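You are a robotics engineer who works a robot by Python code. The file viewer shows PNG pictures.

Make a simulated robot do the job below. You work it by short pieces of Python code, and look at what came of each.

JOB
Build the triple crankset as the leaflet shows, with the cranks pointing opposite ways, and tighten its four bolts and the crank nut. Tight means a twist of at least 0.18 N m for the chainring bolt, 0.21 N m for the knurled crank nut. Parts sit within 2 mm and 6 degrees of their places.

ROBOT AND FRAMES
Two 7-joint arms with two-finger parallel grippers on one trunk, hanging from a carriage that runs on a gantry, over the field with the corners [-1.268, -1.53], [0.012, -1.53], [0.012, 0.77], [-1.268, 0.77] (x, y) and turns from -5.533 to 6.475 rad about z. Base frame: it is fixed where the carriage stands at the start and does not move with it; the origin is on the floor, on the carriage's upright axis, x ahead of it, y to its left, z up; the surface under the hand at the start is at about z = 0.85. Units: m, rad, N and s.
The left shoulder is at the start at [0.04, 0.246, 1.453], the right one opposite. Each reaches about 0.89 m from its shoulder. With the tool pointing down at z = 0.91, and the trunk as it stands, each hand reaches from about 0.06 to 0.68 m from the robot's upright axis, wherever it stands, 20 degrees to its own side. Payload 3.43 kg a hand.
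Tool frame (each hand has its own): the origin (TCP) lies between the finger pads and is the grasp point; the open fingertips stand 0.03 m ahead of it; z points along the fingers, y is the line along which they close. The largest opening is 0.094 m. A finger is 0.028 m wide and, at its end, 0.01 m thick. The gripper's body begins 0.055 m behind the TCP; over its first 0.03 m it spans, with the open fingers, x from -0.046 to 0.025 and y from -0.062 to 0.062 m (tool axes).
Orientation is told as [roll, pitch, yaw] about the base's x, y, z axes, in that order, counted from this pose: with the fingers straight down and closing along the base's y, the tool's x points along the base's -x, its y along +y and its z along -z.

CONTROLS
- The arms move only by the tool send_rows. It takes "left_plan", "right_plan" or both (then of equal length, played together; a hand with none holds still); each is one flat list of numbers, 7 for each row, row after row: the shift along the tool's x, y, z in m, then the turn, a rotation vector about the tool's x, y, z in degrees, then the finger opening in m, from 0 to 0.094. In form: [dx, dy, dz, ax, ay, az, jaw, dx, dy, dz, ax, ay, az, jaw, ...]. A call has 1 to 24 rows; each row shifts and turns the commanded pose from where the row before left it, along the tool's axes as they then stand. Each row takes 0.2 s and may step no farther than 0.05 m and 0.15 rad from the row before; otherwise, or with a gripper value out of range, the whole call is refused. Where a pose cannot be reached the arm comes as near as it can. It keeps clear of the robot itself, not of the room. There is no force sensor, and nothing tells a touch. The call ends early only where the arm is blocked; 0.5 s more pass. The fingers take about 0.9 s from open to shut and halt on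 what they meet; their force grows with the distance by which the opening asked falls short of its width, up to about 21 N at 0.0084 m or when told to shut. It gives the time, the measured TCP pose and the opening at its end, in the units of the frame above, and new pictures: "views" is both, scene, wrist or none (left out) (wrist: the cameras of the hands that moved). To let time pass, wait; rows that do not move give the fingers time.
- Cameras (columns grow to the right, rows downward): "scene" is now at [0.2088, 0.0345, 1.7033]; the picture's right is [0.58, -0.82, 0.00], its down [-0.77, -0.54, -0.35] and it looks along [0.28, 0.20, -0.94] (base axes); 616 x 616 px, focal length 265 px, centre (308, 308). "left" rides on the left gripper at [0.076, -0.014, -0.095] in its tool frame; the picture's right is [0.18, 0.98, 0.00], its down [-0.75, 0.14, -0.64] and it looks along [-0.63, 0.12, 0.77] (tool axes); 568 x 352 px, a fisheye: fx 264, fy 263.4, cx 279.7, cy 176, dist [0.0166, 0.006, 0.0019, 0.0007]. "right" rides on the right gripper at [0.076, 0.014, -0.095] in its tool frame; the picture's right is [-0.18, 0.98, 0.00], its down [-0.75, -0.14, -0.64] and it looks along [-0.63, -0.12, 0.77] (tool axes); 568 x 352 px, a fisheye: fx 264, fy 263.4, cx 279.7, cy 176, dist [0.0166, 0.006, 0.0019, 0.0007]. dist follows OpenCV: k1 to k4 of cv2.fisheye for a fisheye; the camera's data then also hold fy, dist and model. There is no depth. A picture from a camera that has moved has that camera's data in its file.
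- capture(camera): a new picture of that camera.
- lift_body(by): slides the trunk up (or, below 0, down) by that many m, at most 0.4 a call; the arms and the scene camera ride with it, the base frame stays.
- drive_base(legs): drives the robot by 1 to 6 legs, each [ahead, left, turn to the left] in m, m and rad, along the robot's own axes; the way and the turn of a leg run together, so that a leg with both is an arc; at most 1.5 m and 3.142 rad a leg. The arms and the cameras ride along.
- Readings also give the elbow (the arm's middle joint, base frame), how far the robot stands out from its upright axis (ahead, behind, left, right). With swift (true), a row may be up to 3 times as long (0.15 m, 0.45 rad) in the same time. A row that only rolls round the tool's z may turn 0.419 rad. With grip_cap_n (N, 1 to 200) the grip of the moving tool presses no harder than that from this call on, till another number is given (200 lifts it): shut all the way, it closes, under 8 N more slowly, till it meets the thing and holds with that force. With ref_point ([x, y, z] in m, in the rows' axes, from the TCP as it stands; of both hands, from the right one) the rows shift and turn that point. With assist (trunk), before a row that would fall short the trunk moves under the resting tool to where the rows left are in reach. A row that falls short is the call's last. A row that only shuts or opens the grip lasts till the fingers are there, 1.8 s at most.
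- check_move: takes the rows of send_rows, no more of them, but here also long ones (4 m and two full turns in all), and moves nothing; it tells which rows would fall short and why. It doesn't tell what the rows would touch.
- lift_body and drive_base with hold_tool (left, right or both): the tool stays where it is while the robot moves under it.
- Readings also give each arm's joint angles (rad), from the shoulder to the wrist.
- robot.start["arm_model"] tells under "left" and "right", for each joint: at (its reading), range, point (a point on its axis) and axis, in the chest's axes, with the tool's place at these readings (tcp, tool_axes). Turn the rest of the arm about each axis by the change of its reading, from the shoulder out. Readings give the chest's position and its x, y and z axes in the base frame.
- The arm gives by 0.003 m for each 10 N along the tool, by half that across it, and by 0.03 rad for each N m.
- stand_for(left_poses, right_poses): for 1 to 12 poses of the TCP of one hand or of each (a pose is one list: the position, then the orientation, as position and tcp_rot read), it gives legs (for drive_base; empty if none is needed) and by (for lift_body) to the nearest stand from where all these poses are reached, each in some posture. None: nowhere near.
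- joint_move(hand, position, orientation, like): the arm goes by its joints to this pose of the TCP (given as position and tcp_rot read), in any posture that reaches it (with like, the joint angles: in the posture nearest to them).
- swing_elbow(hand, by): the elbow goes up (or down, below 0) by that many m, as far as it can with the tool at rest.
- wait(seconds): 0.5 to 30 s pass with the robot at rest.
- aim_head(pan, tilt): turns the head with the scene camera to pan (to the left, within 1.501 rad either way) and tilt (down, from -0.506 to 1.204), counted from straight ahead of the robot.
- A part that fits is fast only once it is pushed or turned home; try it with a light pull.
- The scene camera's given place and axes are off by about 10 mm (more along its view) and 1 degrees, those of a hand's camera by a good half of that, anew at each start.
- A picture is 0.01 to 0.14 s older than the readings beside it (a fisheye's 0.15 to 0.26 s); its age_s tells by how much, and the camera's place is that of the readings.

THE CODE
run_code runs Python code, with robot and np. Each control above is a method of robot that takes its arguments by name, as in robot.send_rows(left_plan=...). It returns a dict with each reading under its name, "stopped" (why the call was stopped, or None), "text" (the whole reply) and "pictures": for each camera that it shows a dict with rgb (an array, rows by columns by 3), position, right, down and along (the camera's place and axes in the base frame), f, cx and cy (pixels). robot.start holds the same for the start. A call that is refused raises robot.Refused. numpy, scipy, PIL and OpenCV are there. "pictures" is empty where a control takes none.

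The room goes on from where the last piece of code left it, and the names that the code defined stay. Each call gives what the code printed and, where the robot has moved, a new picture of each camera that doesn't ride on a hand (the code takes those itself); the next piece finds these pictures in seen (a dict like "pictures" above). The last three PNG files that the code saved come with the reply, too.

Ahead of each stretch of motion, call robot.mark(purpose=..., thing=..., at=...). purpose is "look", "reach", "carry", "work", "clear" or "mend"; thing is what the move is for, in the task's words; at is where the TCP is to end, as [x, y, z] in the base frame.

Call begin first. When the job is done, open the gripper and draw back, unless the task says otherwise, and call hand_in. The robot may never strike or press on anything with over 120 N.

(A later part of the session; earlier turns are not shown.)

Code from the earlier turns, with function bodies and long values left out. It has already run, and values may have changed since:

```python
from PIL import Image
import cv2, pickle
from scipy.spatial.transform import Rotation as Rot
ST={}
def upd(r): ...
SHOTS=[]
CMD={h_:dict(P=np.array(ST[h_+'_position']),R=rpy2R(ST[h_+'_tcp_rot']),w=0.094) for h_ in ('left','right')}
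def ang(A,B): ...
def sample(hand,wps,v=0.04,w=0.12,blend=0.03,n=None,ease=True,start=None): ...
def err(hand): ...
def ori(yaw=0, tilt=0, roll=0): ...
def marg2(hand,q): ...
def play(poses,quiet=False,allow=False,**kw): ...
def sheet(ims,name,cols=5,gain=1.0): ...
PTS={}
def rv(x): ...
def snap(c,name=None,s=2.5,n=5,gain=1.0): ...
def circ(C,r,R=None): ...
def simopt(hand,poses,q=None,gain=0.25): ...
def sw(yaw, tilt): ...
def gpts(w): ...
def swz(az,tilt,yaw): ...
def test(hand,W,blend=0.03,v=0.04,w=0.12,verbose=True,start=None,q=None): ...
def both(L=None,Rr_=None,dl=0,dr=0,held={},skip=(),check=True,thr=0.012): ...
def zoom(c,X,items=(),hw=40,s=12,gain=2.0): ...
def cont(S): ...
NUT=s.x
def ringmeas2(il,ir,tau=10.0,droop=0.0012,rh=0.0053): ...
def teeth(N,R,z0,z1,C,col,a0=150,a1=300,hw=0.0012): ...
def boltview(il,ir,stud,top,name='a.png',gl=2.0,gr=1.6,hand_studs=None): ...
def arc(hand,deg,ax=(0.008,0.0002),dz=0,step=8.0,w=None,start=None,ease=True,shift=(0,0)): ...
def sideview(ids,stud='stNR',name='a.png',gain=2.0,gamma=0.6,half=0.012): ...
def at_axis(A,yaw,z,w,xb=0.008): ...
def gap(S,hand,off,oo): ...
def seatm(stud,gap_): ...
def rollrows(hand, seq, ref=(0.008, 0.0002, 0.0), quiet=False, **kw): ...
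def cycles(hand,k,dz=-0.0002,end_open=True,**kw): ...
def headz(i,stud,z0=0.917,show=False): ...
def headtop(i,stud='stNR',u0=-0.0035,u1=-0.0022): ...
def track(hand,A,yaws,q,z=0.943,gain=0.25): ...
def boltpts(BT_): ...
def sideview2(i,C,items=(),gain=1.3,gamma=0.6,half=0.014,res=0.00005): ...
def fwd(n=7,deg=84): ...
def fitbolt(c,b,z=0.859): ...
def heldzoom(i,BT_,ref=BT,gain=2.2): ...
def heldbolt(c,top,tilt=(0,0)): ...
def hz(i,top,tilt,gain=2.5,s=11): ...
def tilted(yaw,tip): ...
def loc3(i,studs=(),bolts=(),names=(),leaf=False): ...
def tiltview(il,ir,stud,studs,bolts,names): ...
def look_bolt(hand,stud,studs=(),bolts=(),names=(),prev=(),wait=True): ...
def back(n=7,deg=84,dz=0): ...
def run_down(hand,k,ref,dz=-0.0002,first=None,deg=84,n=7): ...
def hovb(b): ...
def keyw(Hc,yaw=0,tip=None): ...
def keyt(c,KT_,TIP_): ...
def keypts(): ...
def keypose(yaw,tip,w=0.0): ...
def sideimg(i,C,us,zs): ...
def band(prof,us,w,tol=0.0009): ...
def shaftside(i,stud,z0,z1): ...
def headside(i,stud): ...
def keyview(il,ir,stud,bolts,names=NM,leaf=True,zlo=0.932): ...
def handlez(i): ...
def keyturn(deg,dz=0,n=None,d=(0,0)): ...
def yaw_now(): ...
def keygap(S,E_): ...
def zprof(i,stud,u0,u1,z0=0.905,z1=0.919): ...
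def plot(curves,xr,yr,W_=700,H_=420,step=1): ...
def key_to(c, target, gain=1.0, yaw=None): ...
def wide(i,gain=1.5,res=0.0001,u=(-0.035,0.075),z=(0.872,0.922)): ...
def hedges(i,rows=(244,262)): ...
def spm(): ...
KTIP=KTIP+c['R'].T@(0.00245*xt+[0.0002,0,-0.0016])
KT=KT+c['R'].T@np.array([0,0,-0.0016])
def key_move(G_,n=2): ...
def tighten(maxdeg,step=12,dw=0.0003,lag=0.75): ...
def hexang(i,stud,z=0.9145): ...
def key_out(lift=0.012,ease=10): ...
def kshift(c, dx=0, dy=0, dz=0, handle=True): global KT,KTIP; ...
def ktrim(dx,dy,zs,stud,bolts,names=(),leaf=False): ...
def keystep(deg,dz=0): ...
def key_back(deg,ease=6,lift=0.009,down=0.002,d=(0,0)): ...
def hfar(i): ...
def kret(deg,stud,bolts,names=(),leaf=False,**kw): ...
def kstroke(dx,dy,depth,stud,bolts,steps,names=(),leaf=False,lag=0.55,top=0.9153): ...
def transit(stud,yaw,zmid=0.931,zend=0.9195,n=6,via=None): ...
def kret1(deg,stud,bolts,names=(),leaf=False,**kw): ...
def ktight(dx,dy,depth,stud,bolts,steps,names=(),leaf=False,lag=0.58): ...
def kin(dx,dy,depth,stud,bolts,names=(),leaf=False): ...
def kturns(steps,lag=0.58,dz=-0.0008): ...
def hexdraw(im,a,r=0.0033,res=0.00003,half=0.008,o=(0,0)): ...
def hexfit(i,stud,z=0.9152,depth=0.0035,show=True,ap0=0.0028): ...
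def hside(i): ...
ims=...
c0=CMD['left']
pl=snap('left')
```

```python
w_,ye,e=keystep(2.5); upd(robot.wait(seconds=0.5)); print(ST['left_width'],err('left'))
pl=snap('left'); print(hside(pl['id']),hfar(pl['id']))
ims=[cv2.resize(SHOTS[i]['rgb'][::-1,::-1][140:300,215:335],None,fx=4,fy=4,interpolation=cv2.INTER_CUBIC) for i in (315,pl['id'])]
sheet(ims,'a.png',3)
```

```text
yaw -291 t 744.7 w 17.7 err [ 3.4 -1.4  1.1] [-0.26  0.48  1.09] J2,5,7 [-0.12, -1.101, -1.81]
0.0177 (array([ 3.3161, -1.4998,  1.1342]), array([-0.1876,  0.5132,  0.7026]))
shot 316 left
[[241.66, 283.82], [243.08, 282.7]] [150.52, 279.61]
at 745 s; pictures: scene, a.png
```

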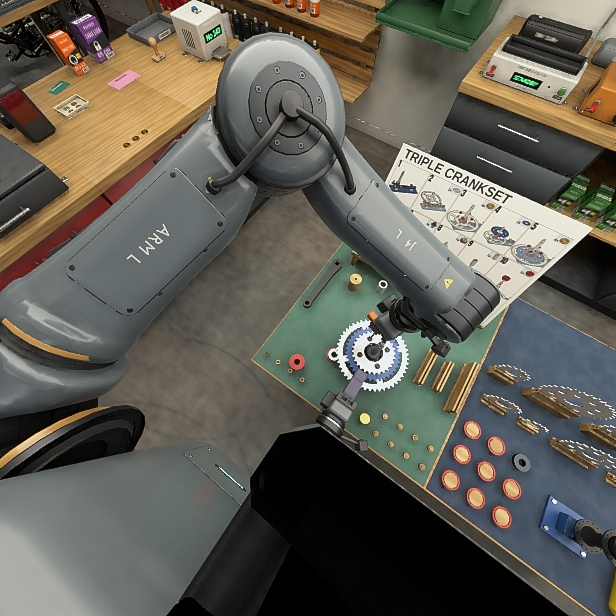

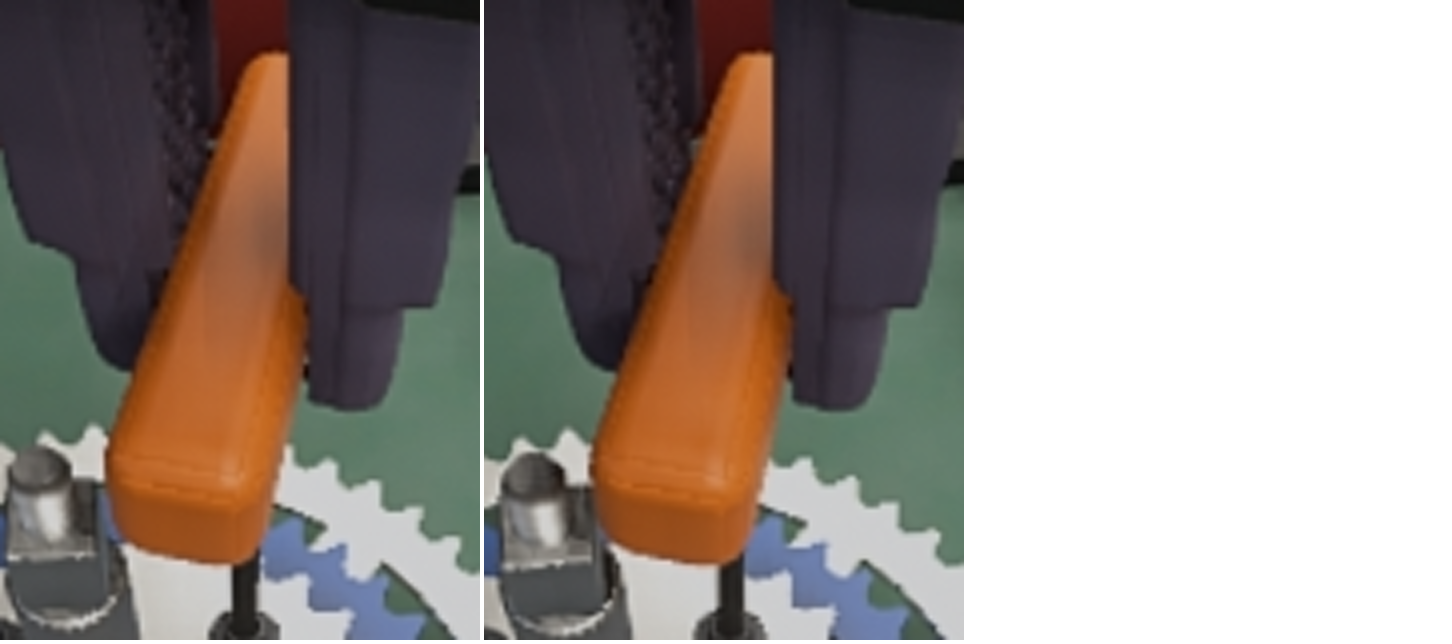

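```python
robot.mark(purpose='work',thing='chainring bolt',at=list(np.round(CMD['left']['P'],4)))
play({'left':key_back(70,ease=10,down=0.0028,d=(0,-0.0003))},grip_cap_n=12); upd(robot.wait(seconds=0.5)); pl=snap('left'); pr=snap('right'); print(hfar(pl['id']))
c,d=keyview(pl['id'],pr['id'],'stFL',['stFL','stNR','stFR'],(),False)
```

```text
left t 748.1 P [0.4473, 0.3083, 1.0456] w 0.0173 err mm [ 4.8 -3.1 -0.2] deg [0.   0.21 0.43] q [1.773, -0.049, -2.066, 1.426, -1.26, 0.419, -0.84] cz 1.3683
shot 317 left
shot 318 right
[152.25, 280.03]
loc 317 3 rms 0.21 max 0.29 flNR d [ 0.1 -0.   0.1 -0.2  0.1  0.2] true-cmd [ 4.  -2.9  0.2] [-0.3  4.   6.5]
{'flNR': [0.28, 0.04], 'flFL': [-0.04, -0.09], 'flFR': [-0.16, 0.08]}
socket - tip [-0.38  1.24 -1.67] lean [-0.23 -0.02] w 0.0173
loc 318 24 rms 0.10 max 0.20 L30 d [-1.3  0.1 -1.  -1.  -0.1  0.4] true-cmd [-0.4  3.6  1. ] [ 3.5 -0.3  0.6]
{}
side: shaft u at socket 0.35 slope 0.01 deg width 4.00 | head u -0.75 (w 8.9) | model shaft u 1.28 slope 0.08 [ 0.42 -0.91]
at 749 s; pictures: scene, a.png
```

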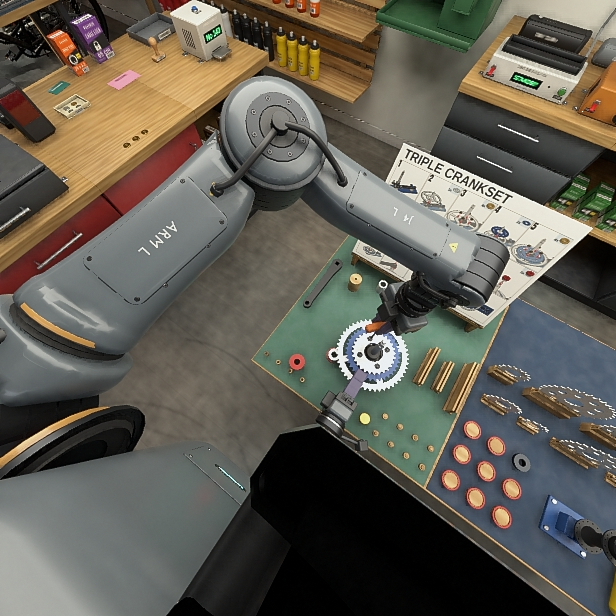

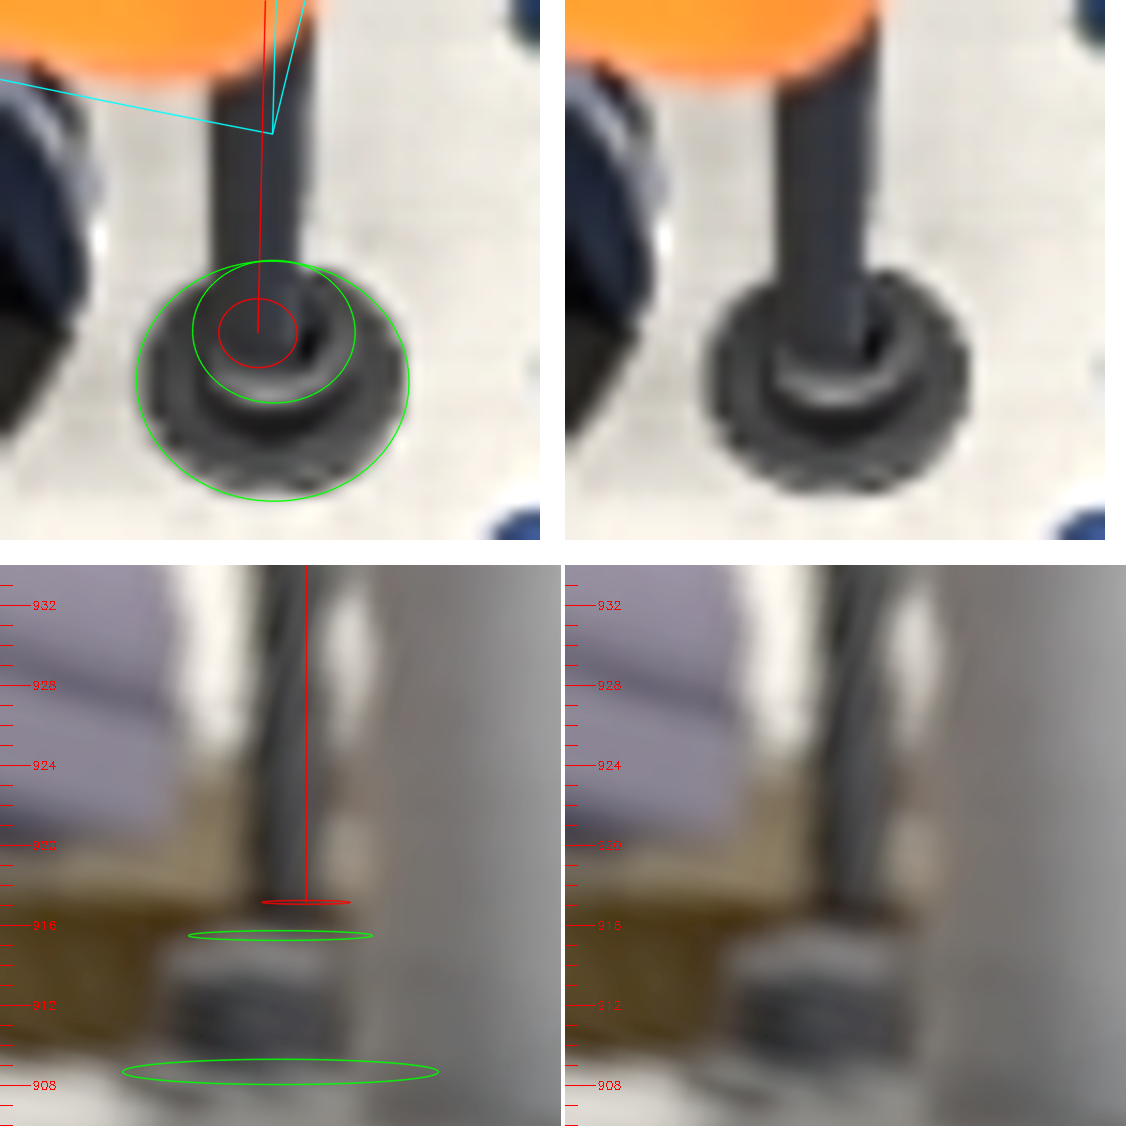

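```python
W0=0.0173
c,d=ktrim(-0.25,0.7,[-1.0],'stFL',['stFL','stNR','stFR'],(),False)
```

```text
left t 749.1 P [0.4459, 0.3107, 1.0455] w 0.0173 err mm [ 3.7 -1.4  0.7] deg [-0.04  0.25  0.33] q [1.773, -0.045, -2.066, 1.431, -1.26, 0.415, -0.84] cz 1.3683
shot 319 left
shot 320 right
loc 319 3 rms 0.14 max 0.19 flNR d [ 0.4 -0.6 -0.  -0.5 -0.1  0.2] true-cmd [ 3.3 -2.5  0.6] [-1.1  4.2  6. ]
{'flNR': [0.19, 0.03], 'flFL': [-0.02, -0.1], 'flFR': [-0.09, 0.03]}
socket - tip [ 0.52  0.2  -1.05] lean [-0.24 -0.06] w 0.0173
loc 320 24 rms 0.10 max 0.16 L41 d [-1.3  0.1 -1.  -0.9 -0.   0.4] true-cmd [-0.4  3.6  1. ] [ 3.6 -0.2  0.6]
{}
side: shaft u at socket -0.80 slope -0.00 deg width 4.67 | head u -0.63 (w 8.6) | model shaft u -0.04 slope 0.04 [ 0.42 -0.91]
at 750 s; pictures: scene, a.png
```

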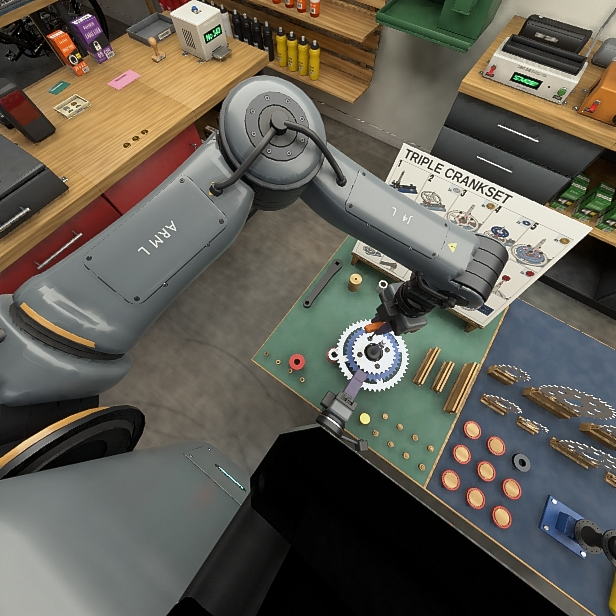

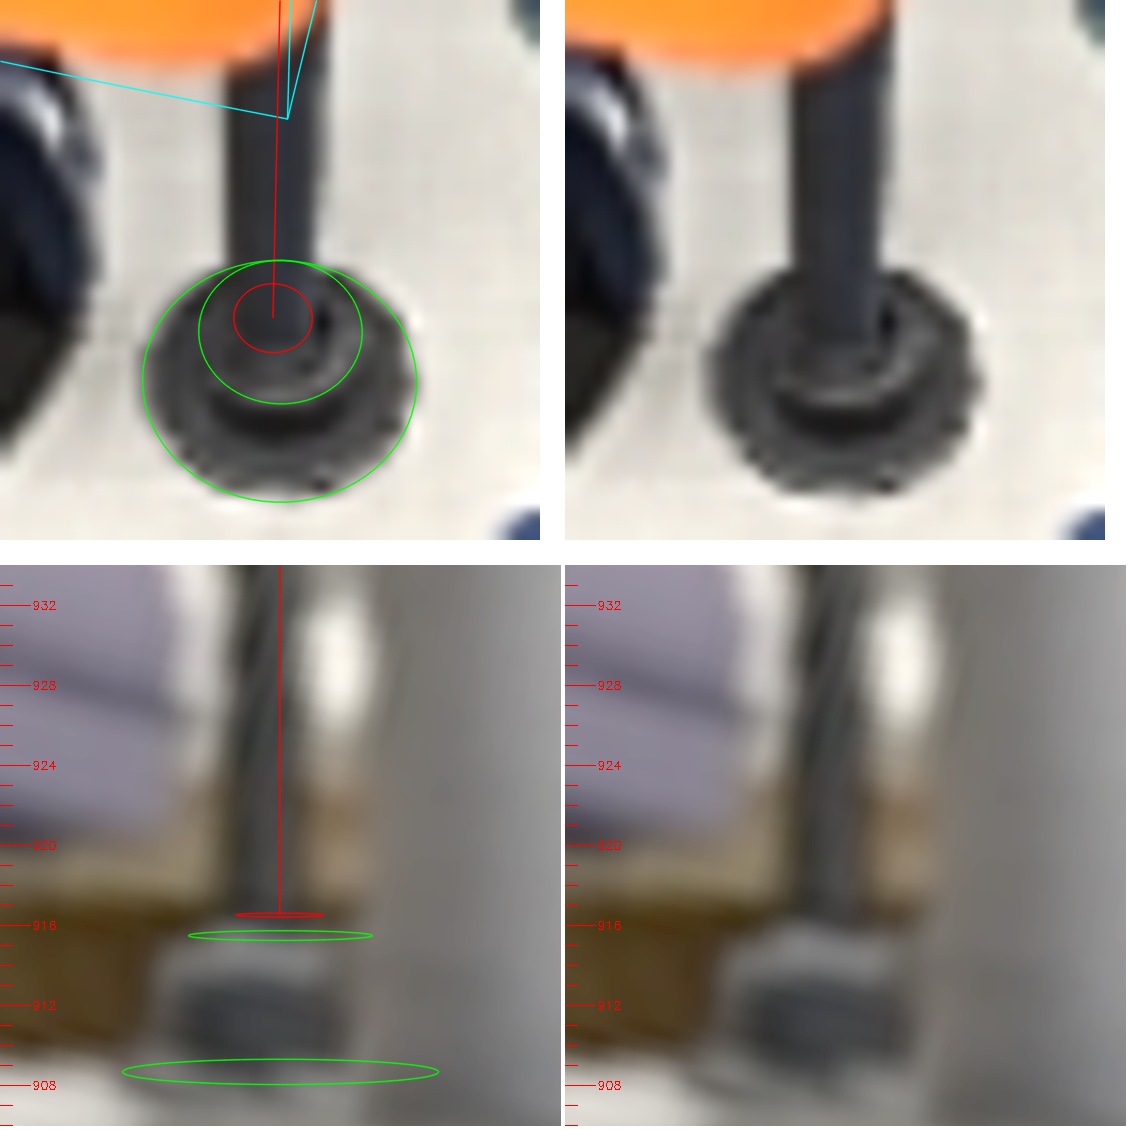

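```python
c,d=kin(0.3,0.1,5.6,'stFL',['stFL','stNR','stFR']); print(err('left'))
if d[2]>0.0026 and np.linalg.norm(d[:2])<0.0012:
    for k,s in enumerate((20,12,12,12,11)):
        w_,ye,e=keystep(s,-0.0005 if k==0 else 0)
        if w_>W0+0.00045: break
    upd(robot.wait(seconds=0.5)); print(ST['left_width'],err('left')); pl=snap('left'); print(hside(pl['id']),hfar(pl['id']))
```

```text
shot 321 left
loc 321 3 rms 0.16 max 0.21 flNR d [-0.3  0.2  0.3 -0.1  0.4 -0. ] true-cmd [ 3.3 -2.4  1.6] [0.  4.3 8. ]
{'flNR': [0.18, 0.11], 'flFL': [-0.02, -0.1], 'flFR': [-0.13, 0.07]}
socket - tip [ 0.26 -0.18  3.51] lean [-0.25  0.  ] w 0.0178
(array([ 4.1888, -1.8111,  0.5342]), array([-0.0418,  0.2485,  0.4428]))
yaw -241 t 751.9 w 17.8 err [ 4.9 -1.8  1.1] [0.06 0.45 1.11] J2,5,7 [-0.093, -1.222, -1.121]
0.0178 (array([ 4.8934, -1.805 ,  1.1342]), array([0.1321, 0.5563, 0.8391]))
shot 322 left
[[240.88, 284.11], [242.86, 282.87]] [153.02, 279.75]
at 752 s; pictures: scene, a.png
```

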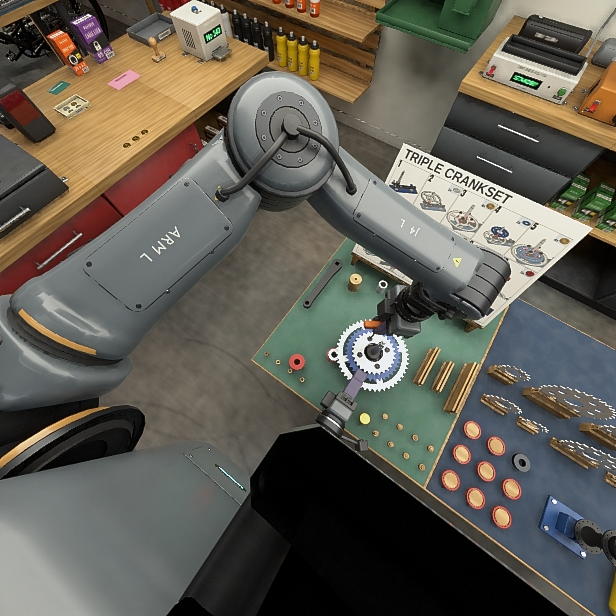

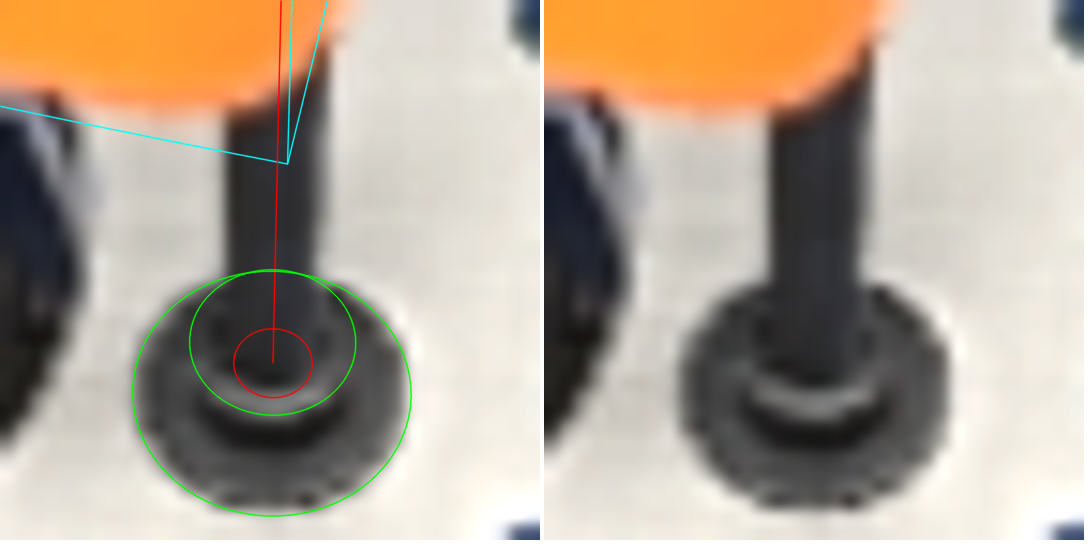

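```python
for s in (12,12,12):
    w_,ye,e=keystep(s)
    if w_>0.0181: break
upd(robot.wait(seconds=0.5)); print(ST['left_width'],err('left')); pl=snap('left'); print(hside(pl['id']),hfar(pl['id']))
ims=[cv2.resize(SHOTS[i]['rgb'][::-1,::-1][140:300,215:335],None,fx=4,fy=4,interpolation=cv2.INTER_CUBIC) for i in (321,322,pl['id'])]
sheet(ims,'a.png',3)
```

```text
yaw -253 t 753.3 w 17.8 err [ 3.3 -3.2  1.5] [-0.1   0.29  1.13] J2,5,7 [-0.108, -1.189, -1.279]
yaw -265 t 754.0 w 17.8 err [ 2.  -1.9  0.4] [-0.09  0.24  1.43] J2,5,7 [-0.129, -1.136, -1.426]
yaw -277 t 754.7 w 17.9 err [ 2.2 -1.5  0.4] [-0.15  0.32  1.06] J2,5,7 [-0.136, -1.093, -1.59]
0.0179 (array([ 2.2254, -1.4885,  0.4342]), array([-0.3132,  0.3961,  0.9575]))
shot 323 left
[[241.03, 283.89], [242.96, 282.17]] [150.66, 279.21]
at 755 s; pictures: scene, a.png
```

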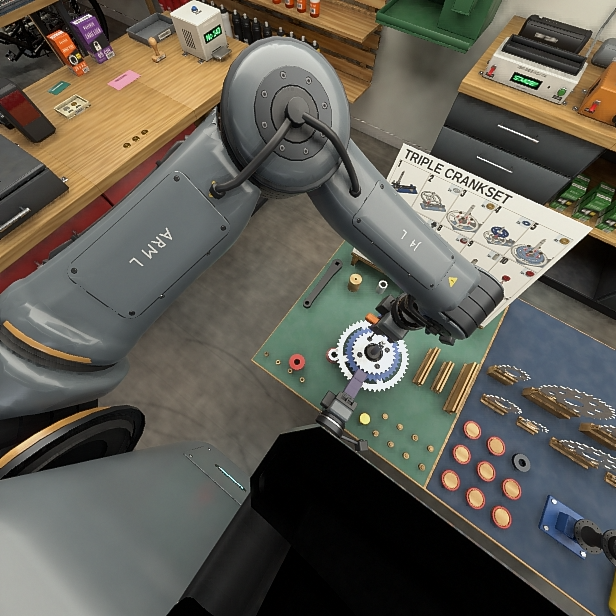

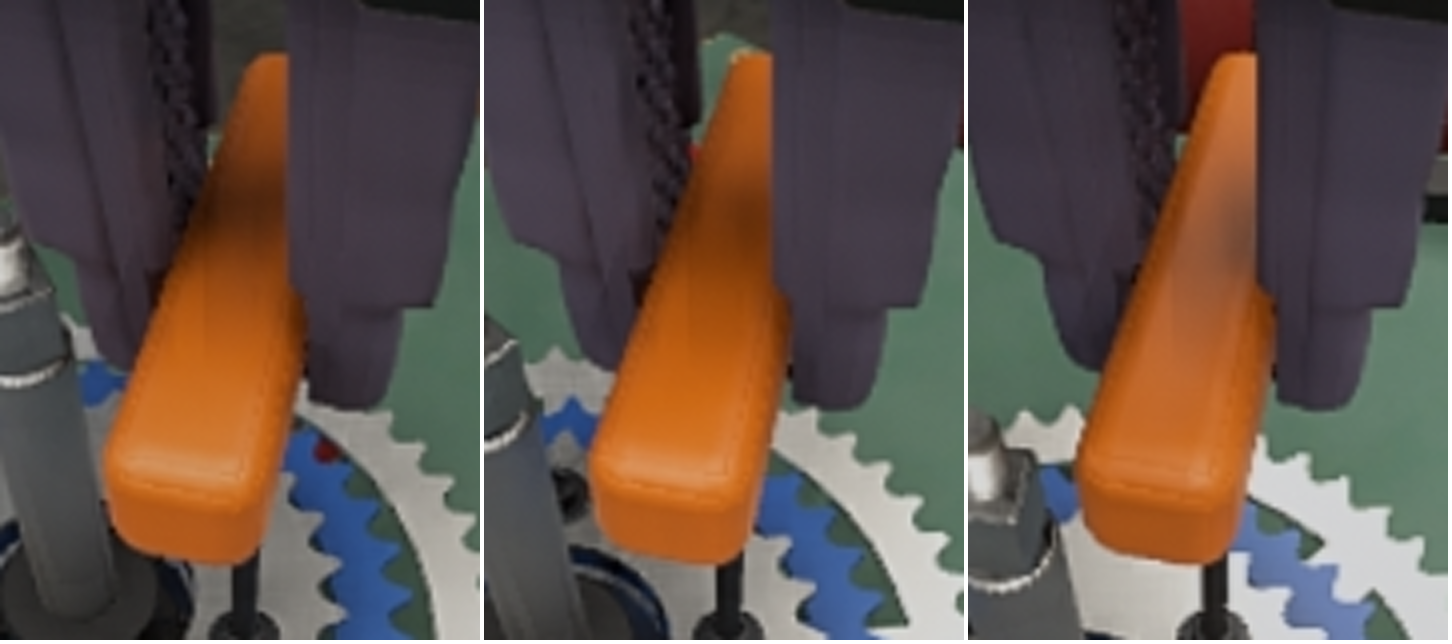

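```python
G,lab=gpts(0.04)
for l in np.unique(lab): print(l,np.round(G[lab==l].min(0),3),np.round(G[lab==l].max(0),3))
```

```text
cam [ 0.035 -0.03  -0.13 ] [ 0.102  0.03  -0.085]
finger [-0.014 -0.039 -0.055] [0.014 0.039 0.003]
housing [-0.026 -0.044 -0.118] [ 0.026  0.044 -0.077]
motor [-0.046 -0.022 -0.11 ] [-0.025  0.022 -0.06 ]
rail [-0.025 -0.046 -0.077] [ 0.025  0.046 -0.055]
tip [-0.014 -0.03   0.   ] [0.014 0.03  0.03 ]
wrist [-0.05 -0.05 -0.24] [ 0.05   0.05  -0.118]
at 755 s; pictures: none, as the robot has not moved
```

```python
SLV=np.array([0.6198,0.3637,0.8932]); SC2=np.array([0.4173,0.2840])
def holdpose(C,yaw,tilt,pt,w):
    R=ori(yaw,tilt); return (np.array(C,float)-R@np.array(pt),R,w)
def slerp(Ra,Rb,t): return Ra@rv(Rot.from_matrix(Ra.T@Rb).as_rotvec()*t)
Ra=CMD['right']['R']
for yw,tt in ((180,-33),(165,-33),(150,-30)):
    Rb=ori(yw,tt); print('yaw',yw,'turn',round(np.degrees(ang(Ra,Rb))))
    W=[((0.292,0.27,0.955),sw(92,84),0.02),((0.345,0.175,1.02),slerp(sw(92,84),Rb,0.35),0.03),((0.43,0.14,1.04),slerp(sw(92,84),Rb,0.75),0.045),((0.51,0.17,1.03),Rb,0.045)]
    Q=test('right',W)
    st=dict(P=np.array(W[-1][0]),R=Rb,w=0.045)
    W2=[holdpose(SLV+[0,0,0.06],yw,tt,(0,0,0.018),0.045),holdpose(SLV-[0,0,0.012],yw,tt,(0,0,0.018),0.045)]
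    Q2=test('right',W2,start=st,q=Q[1][-1])
    st=dict(P=W2[-1][0],R=Rb,w=0.045)
    W3=[holdpose(SLV+[0,0,0.06],yw,tt,(0,0,0.018),0.045),holdpose(np.r_[SC2,1.06],yw,tt,(0,0,0.018),0.045),holdpose(np.r_[SC2,0.958],yw,tt,(0,0,0.018),0.045)]
    Q3=test('right',W3,start=st,q=Q2[1][-1])
```

```text
yaw 180 turn 100
q 17 end [ 0.6   0.37 -0.6   1.85 -1.84 -1.24 -0.67] minmarg -0.37 at 16 maxstep 0.60 J7 [-2.02 -0.67]
o 17 end [ 1.53  0.61 -1.87  1.96 -1.11 -0.71 -0.3 ] minmarg 0.12 at 8 maxstep 0.64 J7 [-2.04 -0.3 ]
o.1 17 end [ 0.91  0.59 -1.07  1.91 -1.51 -1.   -0.56] minmarg -0.05 at 15 maxstep 0.61 J7 [-2.04 -0.56]
q 9 end [ 1.26 -0.12 -1.96  0.9  -0.8  -0.54 -0.59] minmarg 0.06 at 8 maxstep 0.17 J7 [-0.59 -0.3 ]
o 9 end [ 0.91  0.   -1.3   0.97 -0.59 -0.98 -1.35] minmarg 0.18 at 8 maxstep 0.23 J7 [-1.35 -0.23]
o.1 9 end [ 1.12 -0.05 -1.68  0.91 -0.78 -0.73 -0.87] minmarg 0.13 at 8 maxstep 0.17 J7 [-0.87 -0.24]
q 11 end [ 0.15 -0.05 -0.49  1.88 -1.78 -1.81 -0.92] minmarg -0.36 at 7 maxstep 0.30 J7 [-1.59 -0.92]
o 11 end [ 0.43  0.44 -1.23  2.04  0.26 -1.58 -2.13] minmarg 0.10 at 5 maxstep 0.20 J7 [-2.13 -1.29]
o.1 11 end [ 0.29  0.32 -0.87  2.01 -0.78 -1.6  -1.45] minmarg -0.05 at 6 maxstep 0.18 J7 [-1.76 -1.29]
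yaw 165 turn 93
q 16 end [ 0.42  0.43 -0.89  1.97  0.64 -1.68 -2.62] minmarg 0.13 at 7 maxstep 0.16 J7 [-2.62 -1.51]
o 16 end [ 0.4   0.42 -0.86  1.97  0.58 -1.68 -2.58] minmarg 0.12 at 7 maxstep 0.17 J7 [-2.58 -1.57]
o.1 16 end [ 0.41  0.42 -0.88  1.97  0.6  -1.68 -2.59] minmarg 0.12 at 7 maxstep 0.16 J7 [-2.59 -1.54]
q 9 end [ 0.62 -0.22 -0.92  0.87  0.43 -1.17 -2.37] minmarg -0.10 at 8 maxstep 0.18 J7 [-2.55 -2.37]
o 9 end [ 0.81 -0.1  -1.15  0.88 -0.36 -1.19 -1.47] minmarg 0.08 at 8 maxstep 0.20 J7 [-2.55 -1.4 ]
o.1 9 end [ 0.71 -0.13 -1.04  0.92  0.02 -1.22 -1.89] minmarg 0.02 at 7 maxstep 0.17 J7 [-2.57 -1.89]
q 11 end [ 0.32  0.24 -0.92  1.95 -0.71 -1.77 -1.27] minmarg 0.01 at 7 maxstep 0.20 J7 [-1.57 -1.27]
o 11 end [ 0.55  0.38 -1.35  1.97  0.27 -1.74 -1.83] minmarg 0.05 at 7 maxstep 0.26 J7 [-1.86 -1.21]
o.1 11 end [ 0.43  0.34 -1.13  1.97 -0.22 -1.74 -1.55] minmarg 0.04 at 7 maxstep 0.20 J7 [-1.67 -1.33]
yaw 150 turn 88
q 15 end [ 0.41 -0.29 -0.44  1.66  2.04 -0.99 -4.3 ] minmarg -0.60 at 12 maxstep 0.56 J7 [-4.3  -1.51]
o 15 end [ 0.36 -0.4  -0.33  1.69  1.88 -0.88 -4.28] minmarg -0.41 at 13 maxstep 0.53 J7 [-4.28 -1.57]
o.1 15 end [ 0.35 -0.42 -0.31  1.7   1.86 -0.86 -4.28] minmarg -0.41 at 13 maxstep 0.52 J7 [-4.28 -1.54]
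q 9 end [ 0.89 -0.61 -0.3   0.15  0.86 -0.74 -2.7 ] minmarg -0.47 at 5 maxstep 0.26 J7 [-4.18 -2.7 ]
o 9 end [ 0.73 -0.33 -0.91  0.65  0.41 -1.24 -2.1 ] minmarg -0.30 at 2 maxstep 0.36 J7 [-4.18 -2.1 ]
o.1 9 end [ 0.74 -0.48 -0.68  0.45  0.74 -1.04 -2.51] minmarg -0.35 at 6 maxstep 0.27 J7 [-4.18 -2.51]
q 11 end [ 0.71  0.29 -1.53  1.86  0.74 -1.93 -1.91] minmarg -0.14 at 7 maxstep 0.23 J7 [-2.22 -1.91]
o 11 end [ 0.53  0.29 -1.28  1.89  0.24 -1.89 -1.65] minmarg -0.09 at 7 maxstep 0.23 J7 [-1.97 -1.65]
o.1 11 end [ 0.53  0.29 -1.27  1.89  0.23 -1.88 -1.64] minmarg -0.09 at 7 maxstep 0.24 J7 [-2.07 -1.64]
at 755 s; pictures: none, as the robot has not moved
```

```python
print([(np.round(j['range'],2)) for j in robot.start['arm_model']['left']['joints']] if 'joints' in robot.start['arm_model']['left'] else robot.start['arm_model']['left'].keys())
def solve(hand,pose,q0,P0,R0_):
    S=sample(hand,[pose],v=0.03,w=0.1,start=dict(P=P0,R=R0_,w=0.04))+[pose]*4
    Q=simopt(hand,S,q0); return Q[-1]
ql=np.array([1.62,0.29,-1.81,1.82,-1.18,0.13,0.86]); Pl=np.array([0.3931,0.313,1.046]); Rl=ori(-128,12)
CUPS=np.array([0.360,0.3682,0.8684]); CUPR=np.array([0.282,0.444,0.8684])
for yw in (-90,-135,-180,-210,-236,-270):
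  for tt in (-20,-33):
    o=[]
    for nm,C in (('cupS',CUPS-[0,0,0.004]),('cupR',CUPR),('slv',SLV-[0,0,0.012]),('top',np.r_[SC2,1.045]),('seat',np.r_[SC2,0.925])):
        q=solve('left',holdpose(C,yw,tt,(0,0,0.022),0.04),ql,Pl,Rl); o.append('%s m%.2f J5 %.1f J6 %.1f'%(nm,marg2('left',q).min(),q[4],q[5]))
    print(yw,tt,' | '.join(o))
```

```text
dict_keys(['at', 'range', 'point', 'axis', 'slides', 'tcp', 'tool_axes'])
-90 -20 cupS m0.08 J5 -1.3 J6 -0.1 | cupR m0.21 J5 -1.3 J6 -0.2 | slv m-0.97 J5 -0.2 J6 1.2 | top m-0.09 J5 -1.4 J6 0.4 | seat m-0.12 J5 -1.4 J6 0.1
-90 -33 cupS m-0.11 J5 -1.5 J6 -0.0 | cupR m0.03 J5 -1.4 J6 -0.1 | slv m-1.26 J5 -0.0 J6 1.3 | top m-0.32 J5 -1.6 J6 0.5 | seat m-0.37 J5 -1.7 J6 0.1
-135 -20 cupS m0.15 J5 -1.3 J6 -0.4 | cupR m0.14 J5 -1.3 J6 -0.6 | slv m0.10 J5 -1.1 J6 -1.0 | top m-0.01 J5 -1.3 J6 0.1 | seat m-0.01 J5 -1.4 J6 -0.3
-135 -33 cupS m-0.06 J5 -1.5 J6 -0.5 | cupR m-0.04 J5 -1.5 J6 -0.5 | slv m0.11 J5 -1.0 J6 -1.2 | top m-0.18 J5 -1.5 J6 -0.0 | seat m-0.18 J5 -1.5 J6 -0.3
-180 -20 cupS m0.35 J5 -1.1 J6 -0.8 | cupR m0.29 J5 -1.2 J6 -1.0 | slv m0.35 J5 -1.0 J6 -0.5 | top m0.18 J5 -1.2 J6 -0.2 | seat m0.21 J5 -1.2 J6 -0.5
-180 -33 cupS m0.55 J5 -0.9 J6 -1.4 | cupR m-0.02 J5 -1.5 J6 -1.2 | slv m0.47 J5 -0.7 J6 -1.0 | top m0.07 J5 -1.3 J6 -0.4 | seat m0.15 J5 -1.3 J6 -0.8
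-210 -20 cupS m0.55 J5 -0.9 J6 -0.8 | cupR m0.29 J5 -0.8 J6 -1.0 | slv m0.44 J5 -0.9 J6 -0.3 | top m0.36 J5 -1.0 J6 -0.3 | seat m0.41 J5 -1.0 J6 -0.6
-210 -33 cupS m0.47 J5 -0.2 J6 -1.0 | cupR m0.27 J5 0.2 J6 -0.9 | slv m0.60 J5 -0.6 J6 -0.5 | top m0.38 J5 -1.0 J6 -0.6 | seat m0.59 J5 -0.9 J6 -1.1
-236 -20 cupS m0.57 J5 -0.8 J6 -0.6 | cupR m0.32 J5 -0.7 J6 -0.8 | slv m0.42 J5 -0.8 J6 -0.0 | top m0.50 J5 -1.0 J6 -0.2 | seat m0.52 J5 -0.9 J6 -0.4
-236 -33 cupS m0.51 J5 -0.5 J6 -0.7 | cupR m0.31 J5 -0.4 J6 -0.6 | slv m0.60 J5 -0.6 J6 -0.1 | top m0.40 J5 -0.9 J6 -0.5 | seat m0.61 J5 -0.7 J6 -0.6
-270 -20 cupS m0.63 J5 -0.8 J6 -0.3 | cupR m0.40 J5 -0.8 J6 -0.4 | slv m0.26 J5 -0.8 J6 0.5 | top m0.54 J5 -0.9 J6 0.0 | seat m0.53 J5 -0.9 J6 -0.2
-270 -33 cupS m0.67 J5 -0.7 J6 -0.2 | cupR m0.44 J5 -0.7 J6 -0.2 | slv m0.37 J5 -0.7 J6 0.6 | top m0.56 J5 -0.8 J6 -0.0 | seat m0.70 J5 -0.8 J6 -0.1
at 755 s; pictures: none, as the robot has not moved
```

```python
W0R=[((0.292,0.27,0.955),sw(92,84),0.02),((0.345,0.175,1.02),swz(27,75,97),0.03),((0.42,0.075,1.06),swz(50,46,97),0.04),((0.53,0.07,1.04),swz(60,14,93),0.045)]
Q=test('right',W0R); qr=Q[1][-1]; Pr=np.array(W0R[-1][0]); Rr0=W0R[-1][1]
Smid=sample('right',[((0.5,0.12,1.04),ori(170,0),0.04)],start=dict(P=Pr,R=Rr0,w=0.04)); qr2=simopt('right',Smid,qr)[-1]; print(qr2)
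for yw in (180,210,236,255,270):
  for tt in (0,-20,-33):
    o=[]
    for nm,C in (('slv',SLV-[0,0,0.012]),('top',np.r_[SC2,1.065]),('seat',np.r_[SC2,0.958]),('nut',np.r_[NUT[:2],0.858])):
        q=solve('right',holdpose(C,yw,tt,(0,0,0.018),0.04),qr2,Smid[-1][0],Smid[-1][1]); o.append('%s m%.2f J5 %.1f J6 %.1f J7 %.1f'%(nm,marg2('right',q).min(),q[4],q[5],q[6]))
    print(yw,tt,' | '.join(o))
```

```text
q 17 end [ 1.02  0.76 -0.96  1.58 -1.54 -0.3   0.61] minmarg -0.08 at 16 maxstep 0.29 J7 [-1.51  0.61]
o 17 end [ 1.63  0.83 -1.89  1.69 -1.06  0.06  0.8 ] minmarg 0.13 at 7 maxstep 0.32 J7 [-1.57  0.8 ]
o.1 17 end [ 1.27  0.84 -1.35  1.63 -1.34 -0.13  0.68] minmarg 0.13 at 16 maxstep 0.29 J7 [-1.55  0.68]
[ 1.8173  0.5295 -2.1485  1.7063 -1.0973  0.1517 -0.245 ]
180 0 slv m-0.67 J5 -0.1 J6 1.1 J7 0.3 | top m0.37 J5 -1.1 J6 0.2 J7 0.1 | seat m0.34 J5 -1.1 J6 0.0 J7 -0.0 | nut m0.36 J5 -1.1 J6 -0.5 J7 0.0
180 -20 slv m0.04 J5 -0.7 J6 -1.1 J7 -1.6 | top m0.31 J5 -1.1 J6 -0.2 J7 0.3 | seat m0.32 J5 -1.1 J6 -0.5 J7 0.2 | nut m0.24 J5 -1.2 J6 -1.0 J7 0.3
180 -33 slv m0.18 J5 -0.5 J6 -1.0 J7 -1.5 | top m0.20 J5 -1.2 J6 -0.5 J7 0.5 | seat m0.23 J5 -1.2 J6 -0.7 J7 0.4 | nut m-0.06 J5 -1.5 J6 -1.1 J7 1.0
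210 0 slv m-0.57 J5 -0.3 J6 1.0 J7 -0.3 | top m0.36 J5 -1.1 J6 0.2 J7 -0.4 | seat m0.35 J5 -1.1 J6 -0.0 J7 -0.6 | nut m0.38 J5 -1.1 J6 -0.5 J7 -0.5
210 -20 slv m0.12 J5 -0.9 J6 -0.6 J7 -1.8 | top m0.39 J5 -1.0 J6 -0.3 J7 -0.4 | seat m0.46 J5 -1.0 J6 -0.5 J7 -0.6 | nut m0.34 J5 -0.7 J6 -1.1 J7 -1.3
210 -33 slv m0.32 J5 -0.6 J6 -0.6 J7 -1.7 | top m0.27 J5 -1.0 J6 -0.6 J7 -0.4 | seat m0.45 J5 -0.9 J6 -0.9 J7 -1.0 | nut m0.32 J5 0.4 J6 -1.0 J7 -2.5
236 0 slv m-0.68 J5 -0.1 J6 1.1 J7 -0.6 | top m0.36 J5 -1.1 J6 0.2 J7 -0.9 | seat m0.34 J5 -1.1 J6 -0.0 J7 -1.0 | nut m0.38 J5 -1.1 J6 -0.5 J7 -1.0
236 -20 slv m0.10 J5 -0.9 J6 0.0 J7 -1.8 | top m0.41 J5 -1.0 J6 -0.2 J7 -1.0 | seat m0.55 J5 -0.9 J6 -0.4 J7 -1.2 | nut m0.35 J5 -0.7 J6 -0.9 J7 -1.8
236 -33 slv m0.32 J5 -0.7 J6 -0.2 J7 -2.0 | top m0.30 J5 -0.8 J6 -0.4 J7 -1.2 | seat m0.48 J5 -0.7 J6 -0.6 J7 -1.6 | nut m0.34 J5 -0.3 J6 -0.7 J7 -2.4
255 0 slv m-0.65 J5 -0.2 J6 1.1 J7 -1.0 | top m0.36 J5 -1.1 J6 0.2 J7 -1.2 | seat m0.34 J5 -1.1 J6 -0.0 J7 -1.3 | nut m0.37 J5 -1.1 J6 -0.5 J7 -1.3
255 -20 slv m0.01 J5 -0.7 J6 0.4 J7 -1.8 | top m0.46 J5 -0.9 J6 -0.0 J7 -1.4 | seat m0.60 J5 -0.9 J6 -0.2 J7 -1.6 | nut m0.39 J5 -0.8 J6 -0.7 J7 -2.0
255 -33 slv m0.23 J5 -0.6 J6 0.3 J7 -2.1 | top m0.39 J5 -0.8 J6 -0.2 J7 -1.6 | seat m0.56 J5 -0.7 J6 -0.3 J7 -1.9 | nut m0.40 J5 -0.5 J6 -0.5 J7 -2.4
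270 0 slv m-0.61 J5 -0.2 J6 1.0 J7 -1.3 | top m0.36 J5 -1.1 J6 0.2 J7 -1.5 | seat m0.35 J5 -1.1 J6 -0.0 J7 -1.6 | nut m0.40 J5 -1.1 J6 -0.5 J7 -1.5
270 -20 slv m-0.08 J5 -0.5 J6 0.7 J7 -1.9 | top m0.52 J5 -0.9 J6 0.1 J7 -1.7 | seat m0.56 J5 -0.9 J6 -0.1 J7 -1.9 | nut m0.43 J5 -0.8 J6 -0.5 J7 -2.2
270 -33 slv m0.08 J5 -0.5 J6 0.7 J7 -2.1 | top m0.49 J5 -0.8 J6 0.1 J7 -1.8 | seat m0.66 J5 -0.8 J6 -0.1 J7 -2.1 | nut m0.45 J5 -0.6 J6 -0.3 J7 -2.5
at 755 s; pictures: none, as the robot has not moved
```

```python
KH=np.array([0.5816,0.4395,0.9048]); EL=np.array([0.004,-0.0015,0.0])
SL=key_out(0.014)
W=[keypose(-267,np.r_[0.452,0.322,0.932]),keypose(-270,np.r_[KH[:2]-[0.012,0.008],0.932]-EL),keypose(-270,np.r_[KH[:2],0.919]-EL)]
SL+=sample('left',W,v=0.025,w=0.1,blend=0.012,start=cont(SL))
print(np.array(keygap(SL,EL))[:10])
WR=[((0.292,0.27,0.955),sw(92,84),0.02),((0.345,0.175,1.02),swz(27,75,97),0.03),((0.42,0.075,1.06),swz(50,46,97),0.04),((0.53,0.07,1.045),swz(60,14,110),0.045),((0.54,0.12,1.04),ori(170,-8),0.045),((0.54,0.20,1.02),ori(225,-33),0.045)]
Q=test('right',WR); print(np.round(Q[1][::3],2))
SR=sample('right',WR,v=0.04,w=0.125,blend=0.03)
PS=both(SL,SR,held={'left':keypts()},skip=('stFL','bFL','ring3:held'))
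print(np.round(simopt('left',SL)[-1],2),marg2('left',simopt('left',SL)[-1]).round(2))
```

```text
[ 13.1  11.8  12.4  14.5  15.5  28.8  47.5  68.5  90.1 112.3]
q 35 end [ 1.01  0.73 -1.22  1.78 -0.99 -0.44 -1.64] minmarg -0.17 at 24 maxstep 0.29 J7 [-1.64  0.42]
o 35 end [ 1.35  0.76 -1.68  1.8  -0.76 -0.32 -1.48] minmarg 0.13 at 7 maxstep 0.35 J7 [-1.57  0.49]
o.1 35 end [ 1.37  0.75 -1.71  1.81 -0.75 -0.31 -1.47] minmarg 0.12 at 16 maxstep 0.30 J7 [-1.55  0.45]
[[-0.4   0.21 -1.07  1.8   1.07  0.16 -1.57]
 [-0.34  0.64 -1.05  2.19  0.87 -0.15 -1.31]
 [ 0.24  1.19 -1.38  2.37  0.64 -0.43 -0.56]
 [ 0.43  1.41 -1.02  2.34 -0.25 -0.33  0.23]
 [ 0.91  1.21 -1.12  2.08 -0.92 -0.16  0.47]
 [ 1.53  0.89 -1.73  1.73 -1.12 -0.    0.48]
 [ 1.73  0.72 -2.02  1.67 -1.04  0.09  0.28]
 [ 1.77  0.62 -2.08  1.65 -1.06  0.07  0.02]
 [ 1.8   0.52 -2.14  1.65 -1.06  0.04 -0.23]
 [ 1.7   0.59 -2.01  1.73 -1.02 -0.15 -0.55]
 [ 1.56  0.68 -1.87  1.79 -0.91 -0.29 -0.95]
 [ 1.4   0.75 -1.73  1.81 -0.76 -0.31 -1.41]]
left 33 rows; near: {'thread': (0.0082, 'held', 1), 'ring2': (0.0099, 'held', 2), 'square': (0.0078, 'held', 1)}
right 33 rows; near: {'ring2': (0.0068, 'tip', 1)}
every row is in reach
[ 1.78  0.08 -2.24  1.19 -1.22  0.33 -2.05] [1.18 0.26 0.32 1.16 0.24 1.67]
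at 755 s; pictures: scene
```

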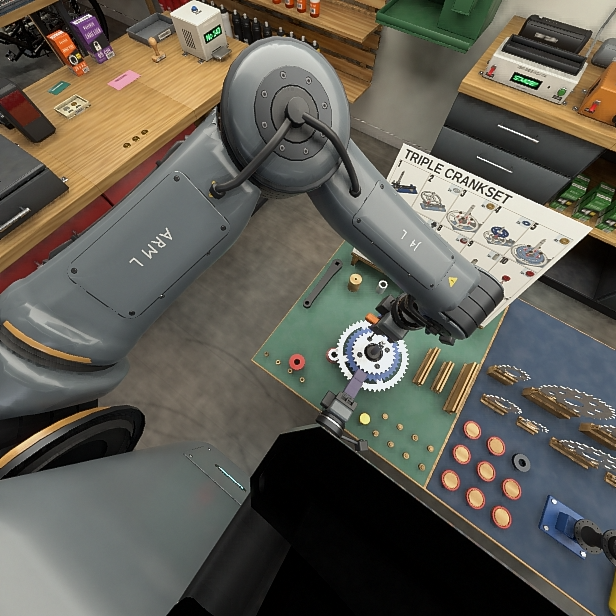

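```python
PS=both(SL,SR,dr=3,held={'left':keypts()},skip=('stFL','bFL','ring3:held'),check=False)
robot.mark(purpose='carry',thing='hex key',at=list(np.round(SL[-1][0],4)))
play(PS); upd(robot.wait(seconds=0.5)); pl=snap('left'); pr=snap('right'); print(hfar(pl['id']))
def holdview(il,names=('kh','sleeve','scFL','scFR')):
    c=loc3(il,[],[],names,False); X=c['P']+c['R']@KTIP; d=PTS['kh']-X; ax=c['R']@(KTIP-KT)/0.109
    print('hole - tip',np.round(d*1000,2),'lean',np.round(np.degrees(ax[:2]),2),'w',SHOTS[il]['w'])
    it=keyt(c,KT,KTIP)+[(circ(PTS['kh'],0.003),(0,255,0))]; M=PTS['kh']+[0,0,0.006]
    sheet([zoom(c,M,it,70,9,1.3),zoom(c,M,[],70,9,1.3)],'a.png',2); return c,d
c,d=holdview(pl['id'])
Image.fromarray(np.vstack([pl['rgb'][::-1,::-1],pr['rgb'][::-1,::-1]])).resize((1136,1408),Image.BICUBIC).save('b.png')
```

```text
left 36 rows; near: {'thread': (0.0082, 'held', 1), 'ring2': (0.0099, 'held', 2), 'square': (0.0078, 'held', 1)}
right 36 rows; near: {'ring1': (0.0088, 'finger', 1), 'ring2': (0.0015, 'tip', 1), 'ring3': (0.0104, 'tip', 3)}
left t 763.6 P [0.5788, 0.4373, 1.0479] w 0.0178 err mm [ 1.2 -1.8  0.1] deg [-0.01  0.19  0.21] q [1.805, 0.042, -2.306, 1.182, -1.175, 0.393, -2.03] cz 1.3742
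right t 763.6 P [0.5421, 0.2027, 1.0228] w 0.0447 err mm [2.1 2.7 2.8] deg [ 0.14 -0.35  0.26] q [1.524, 0.723, -1.916, 1.817, -0.637, -0.265, -1.396] cz 1.3742
shot 324 left
shot 325 right
[150.74, 279.77]
fail sleeve 324
fail scFL 324
fail scFR 324
loc 324 1 rms 0.34 max 0.34 kh d [-0.1  0.6  0.3  0.5  0.1  0. ] true-cmd [ 1.5 -1.4  0.3] [1.3 4.  4.9]
{'kh': [-0.03, 0.34]}
hole - tip [  3.06  -0.25 -14.54] lean [-0.23  0.08] w 0.0178
at 764 s; pictures: scene, a.png, b.png
```

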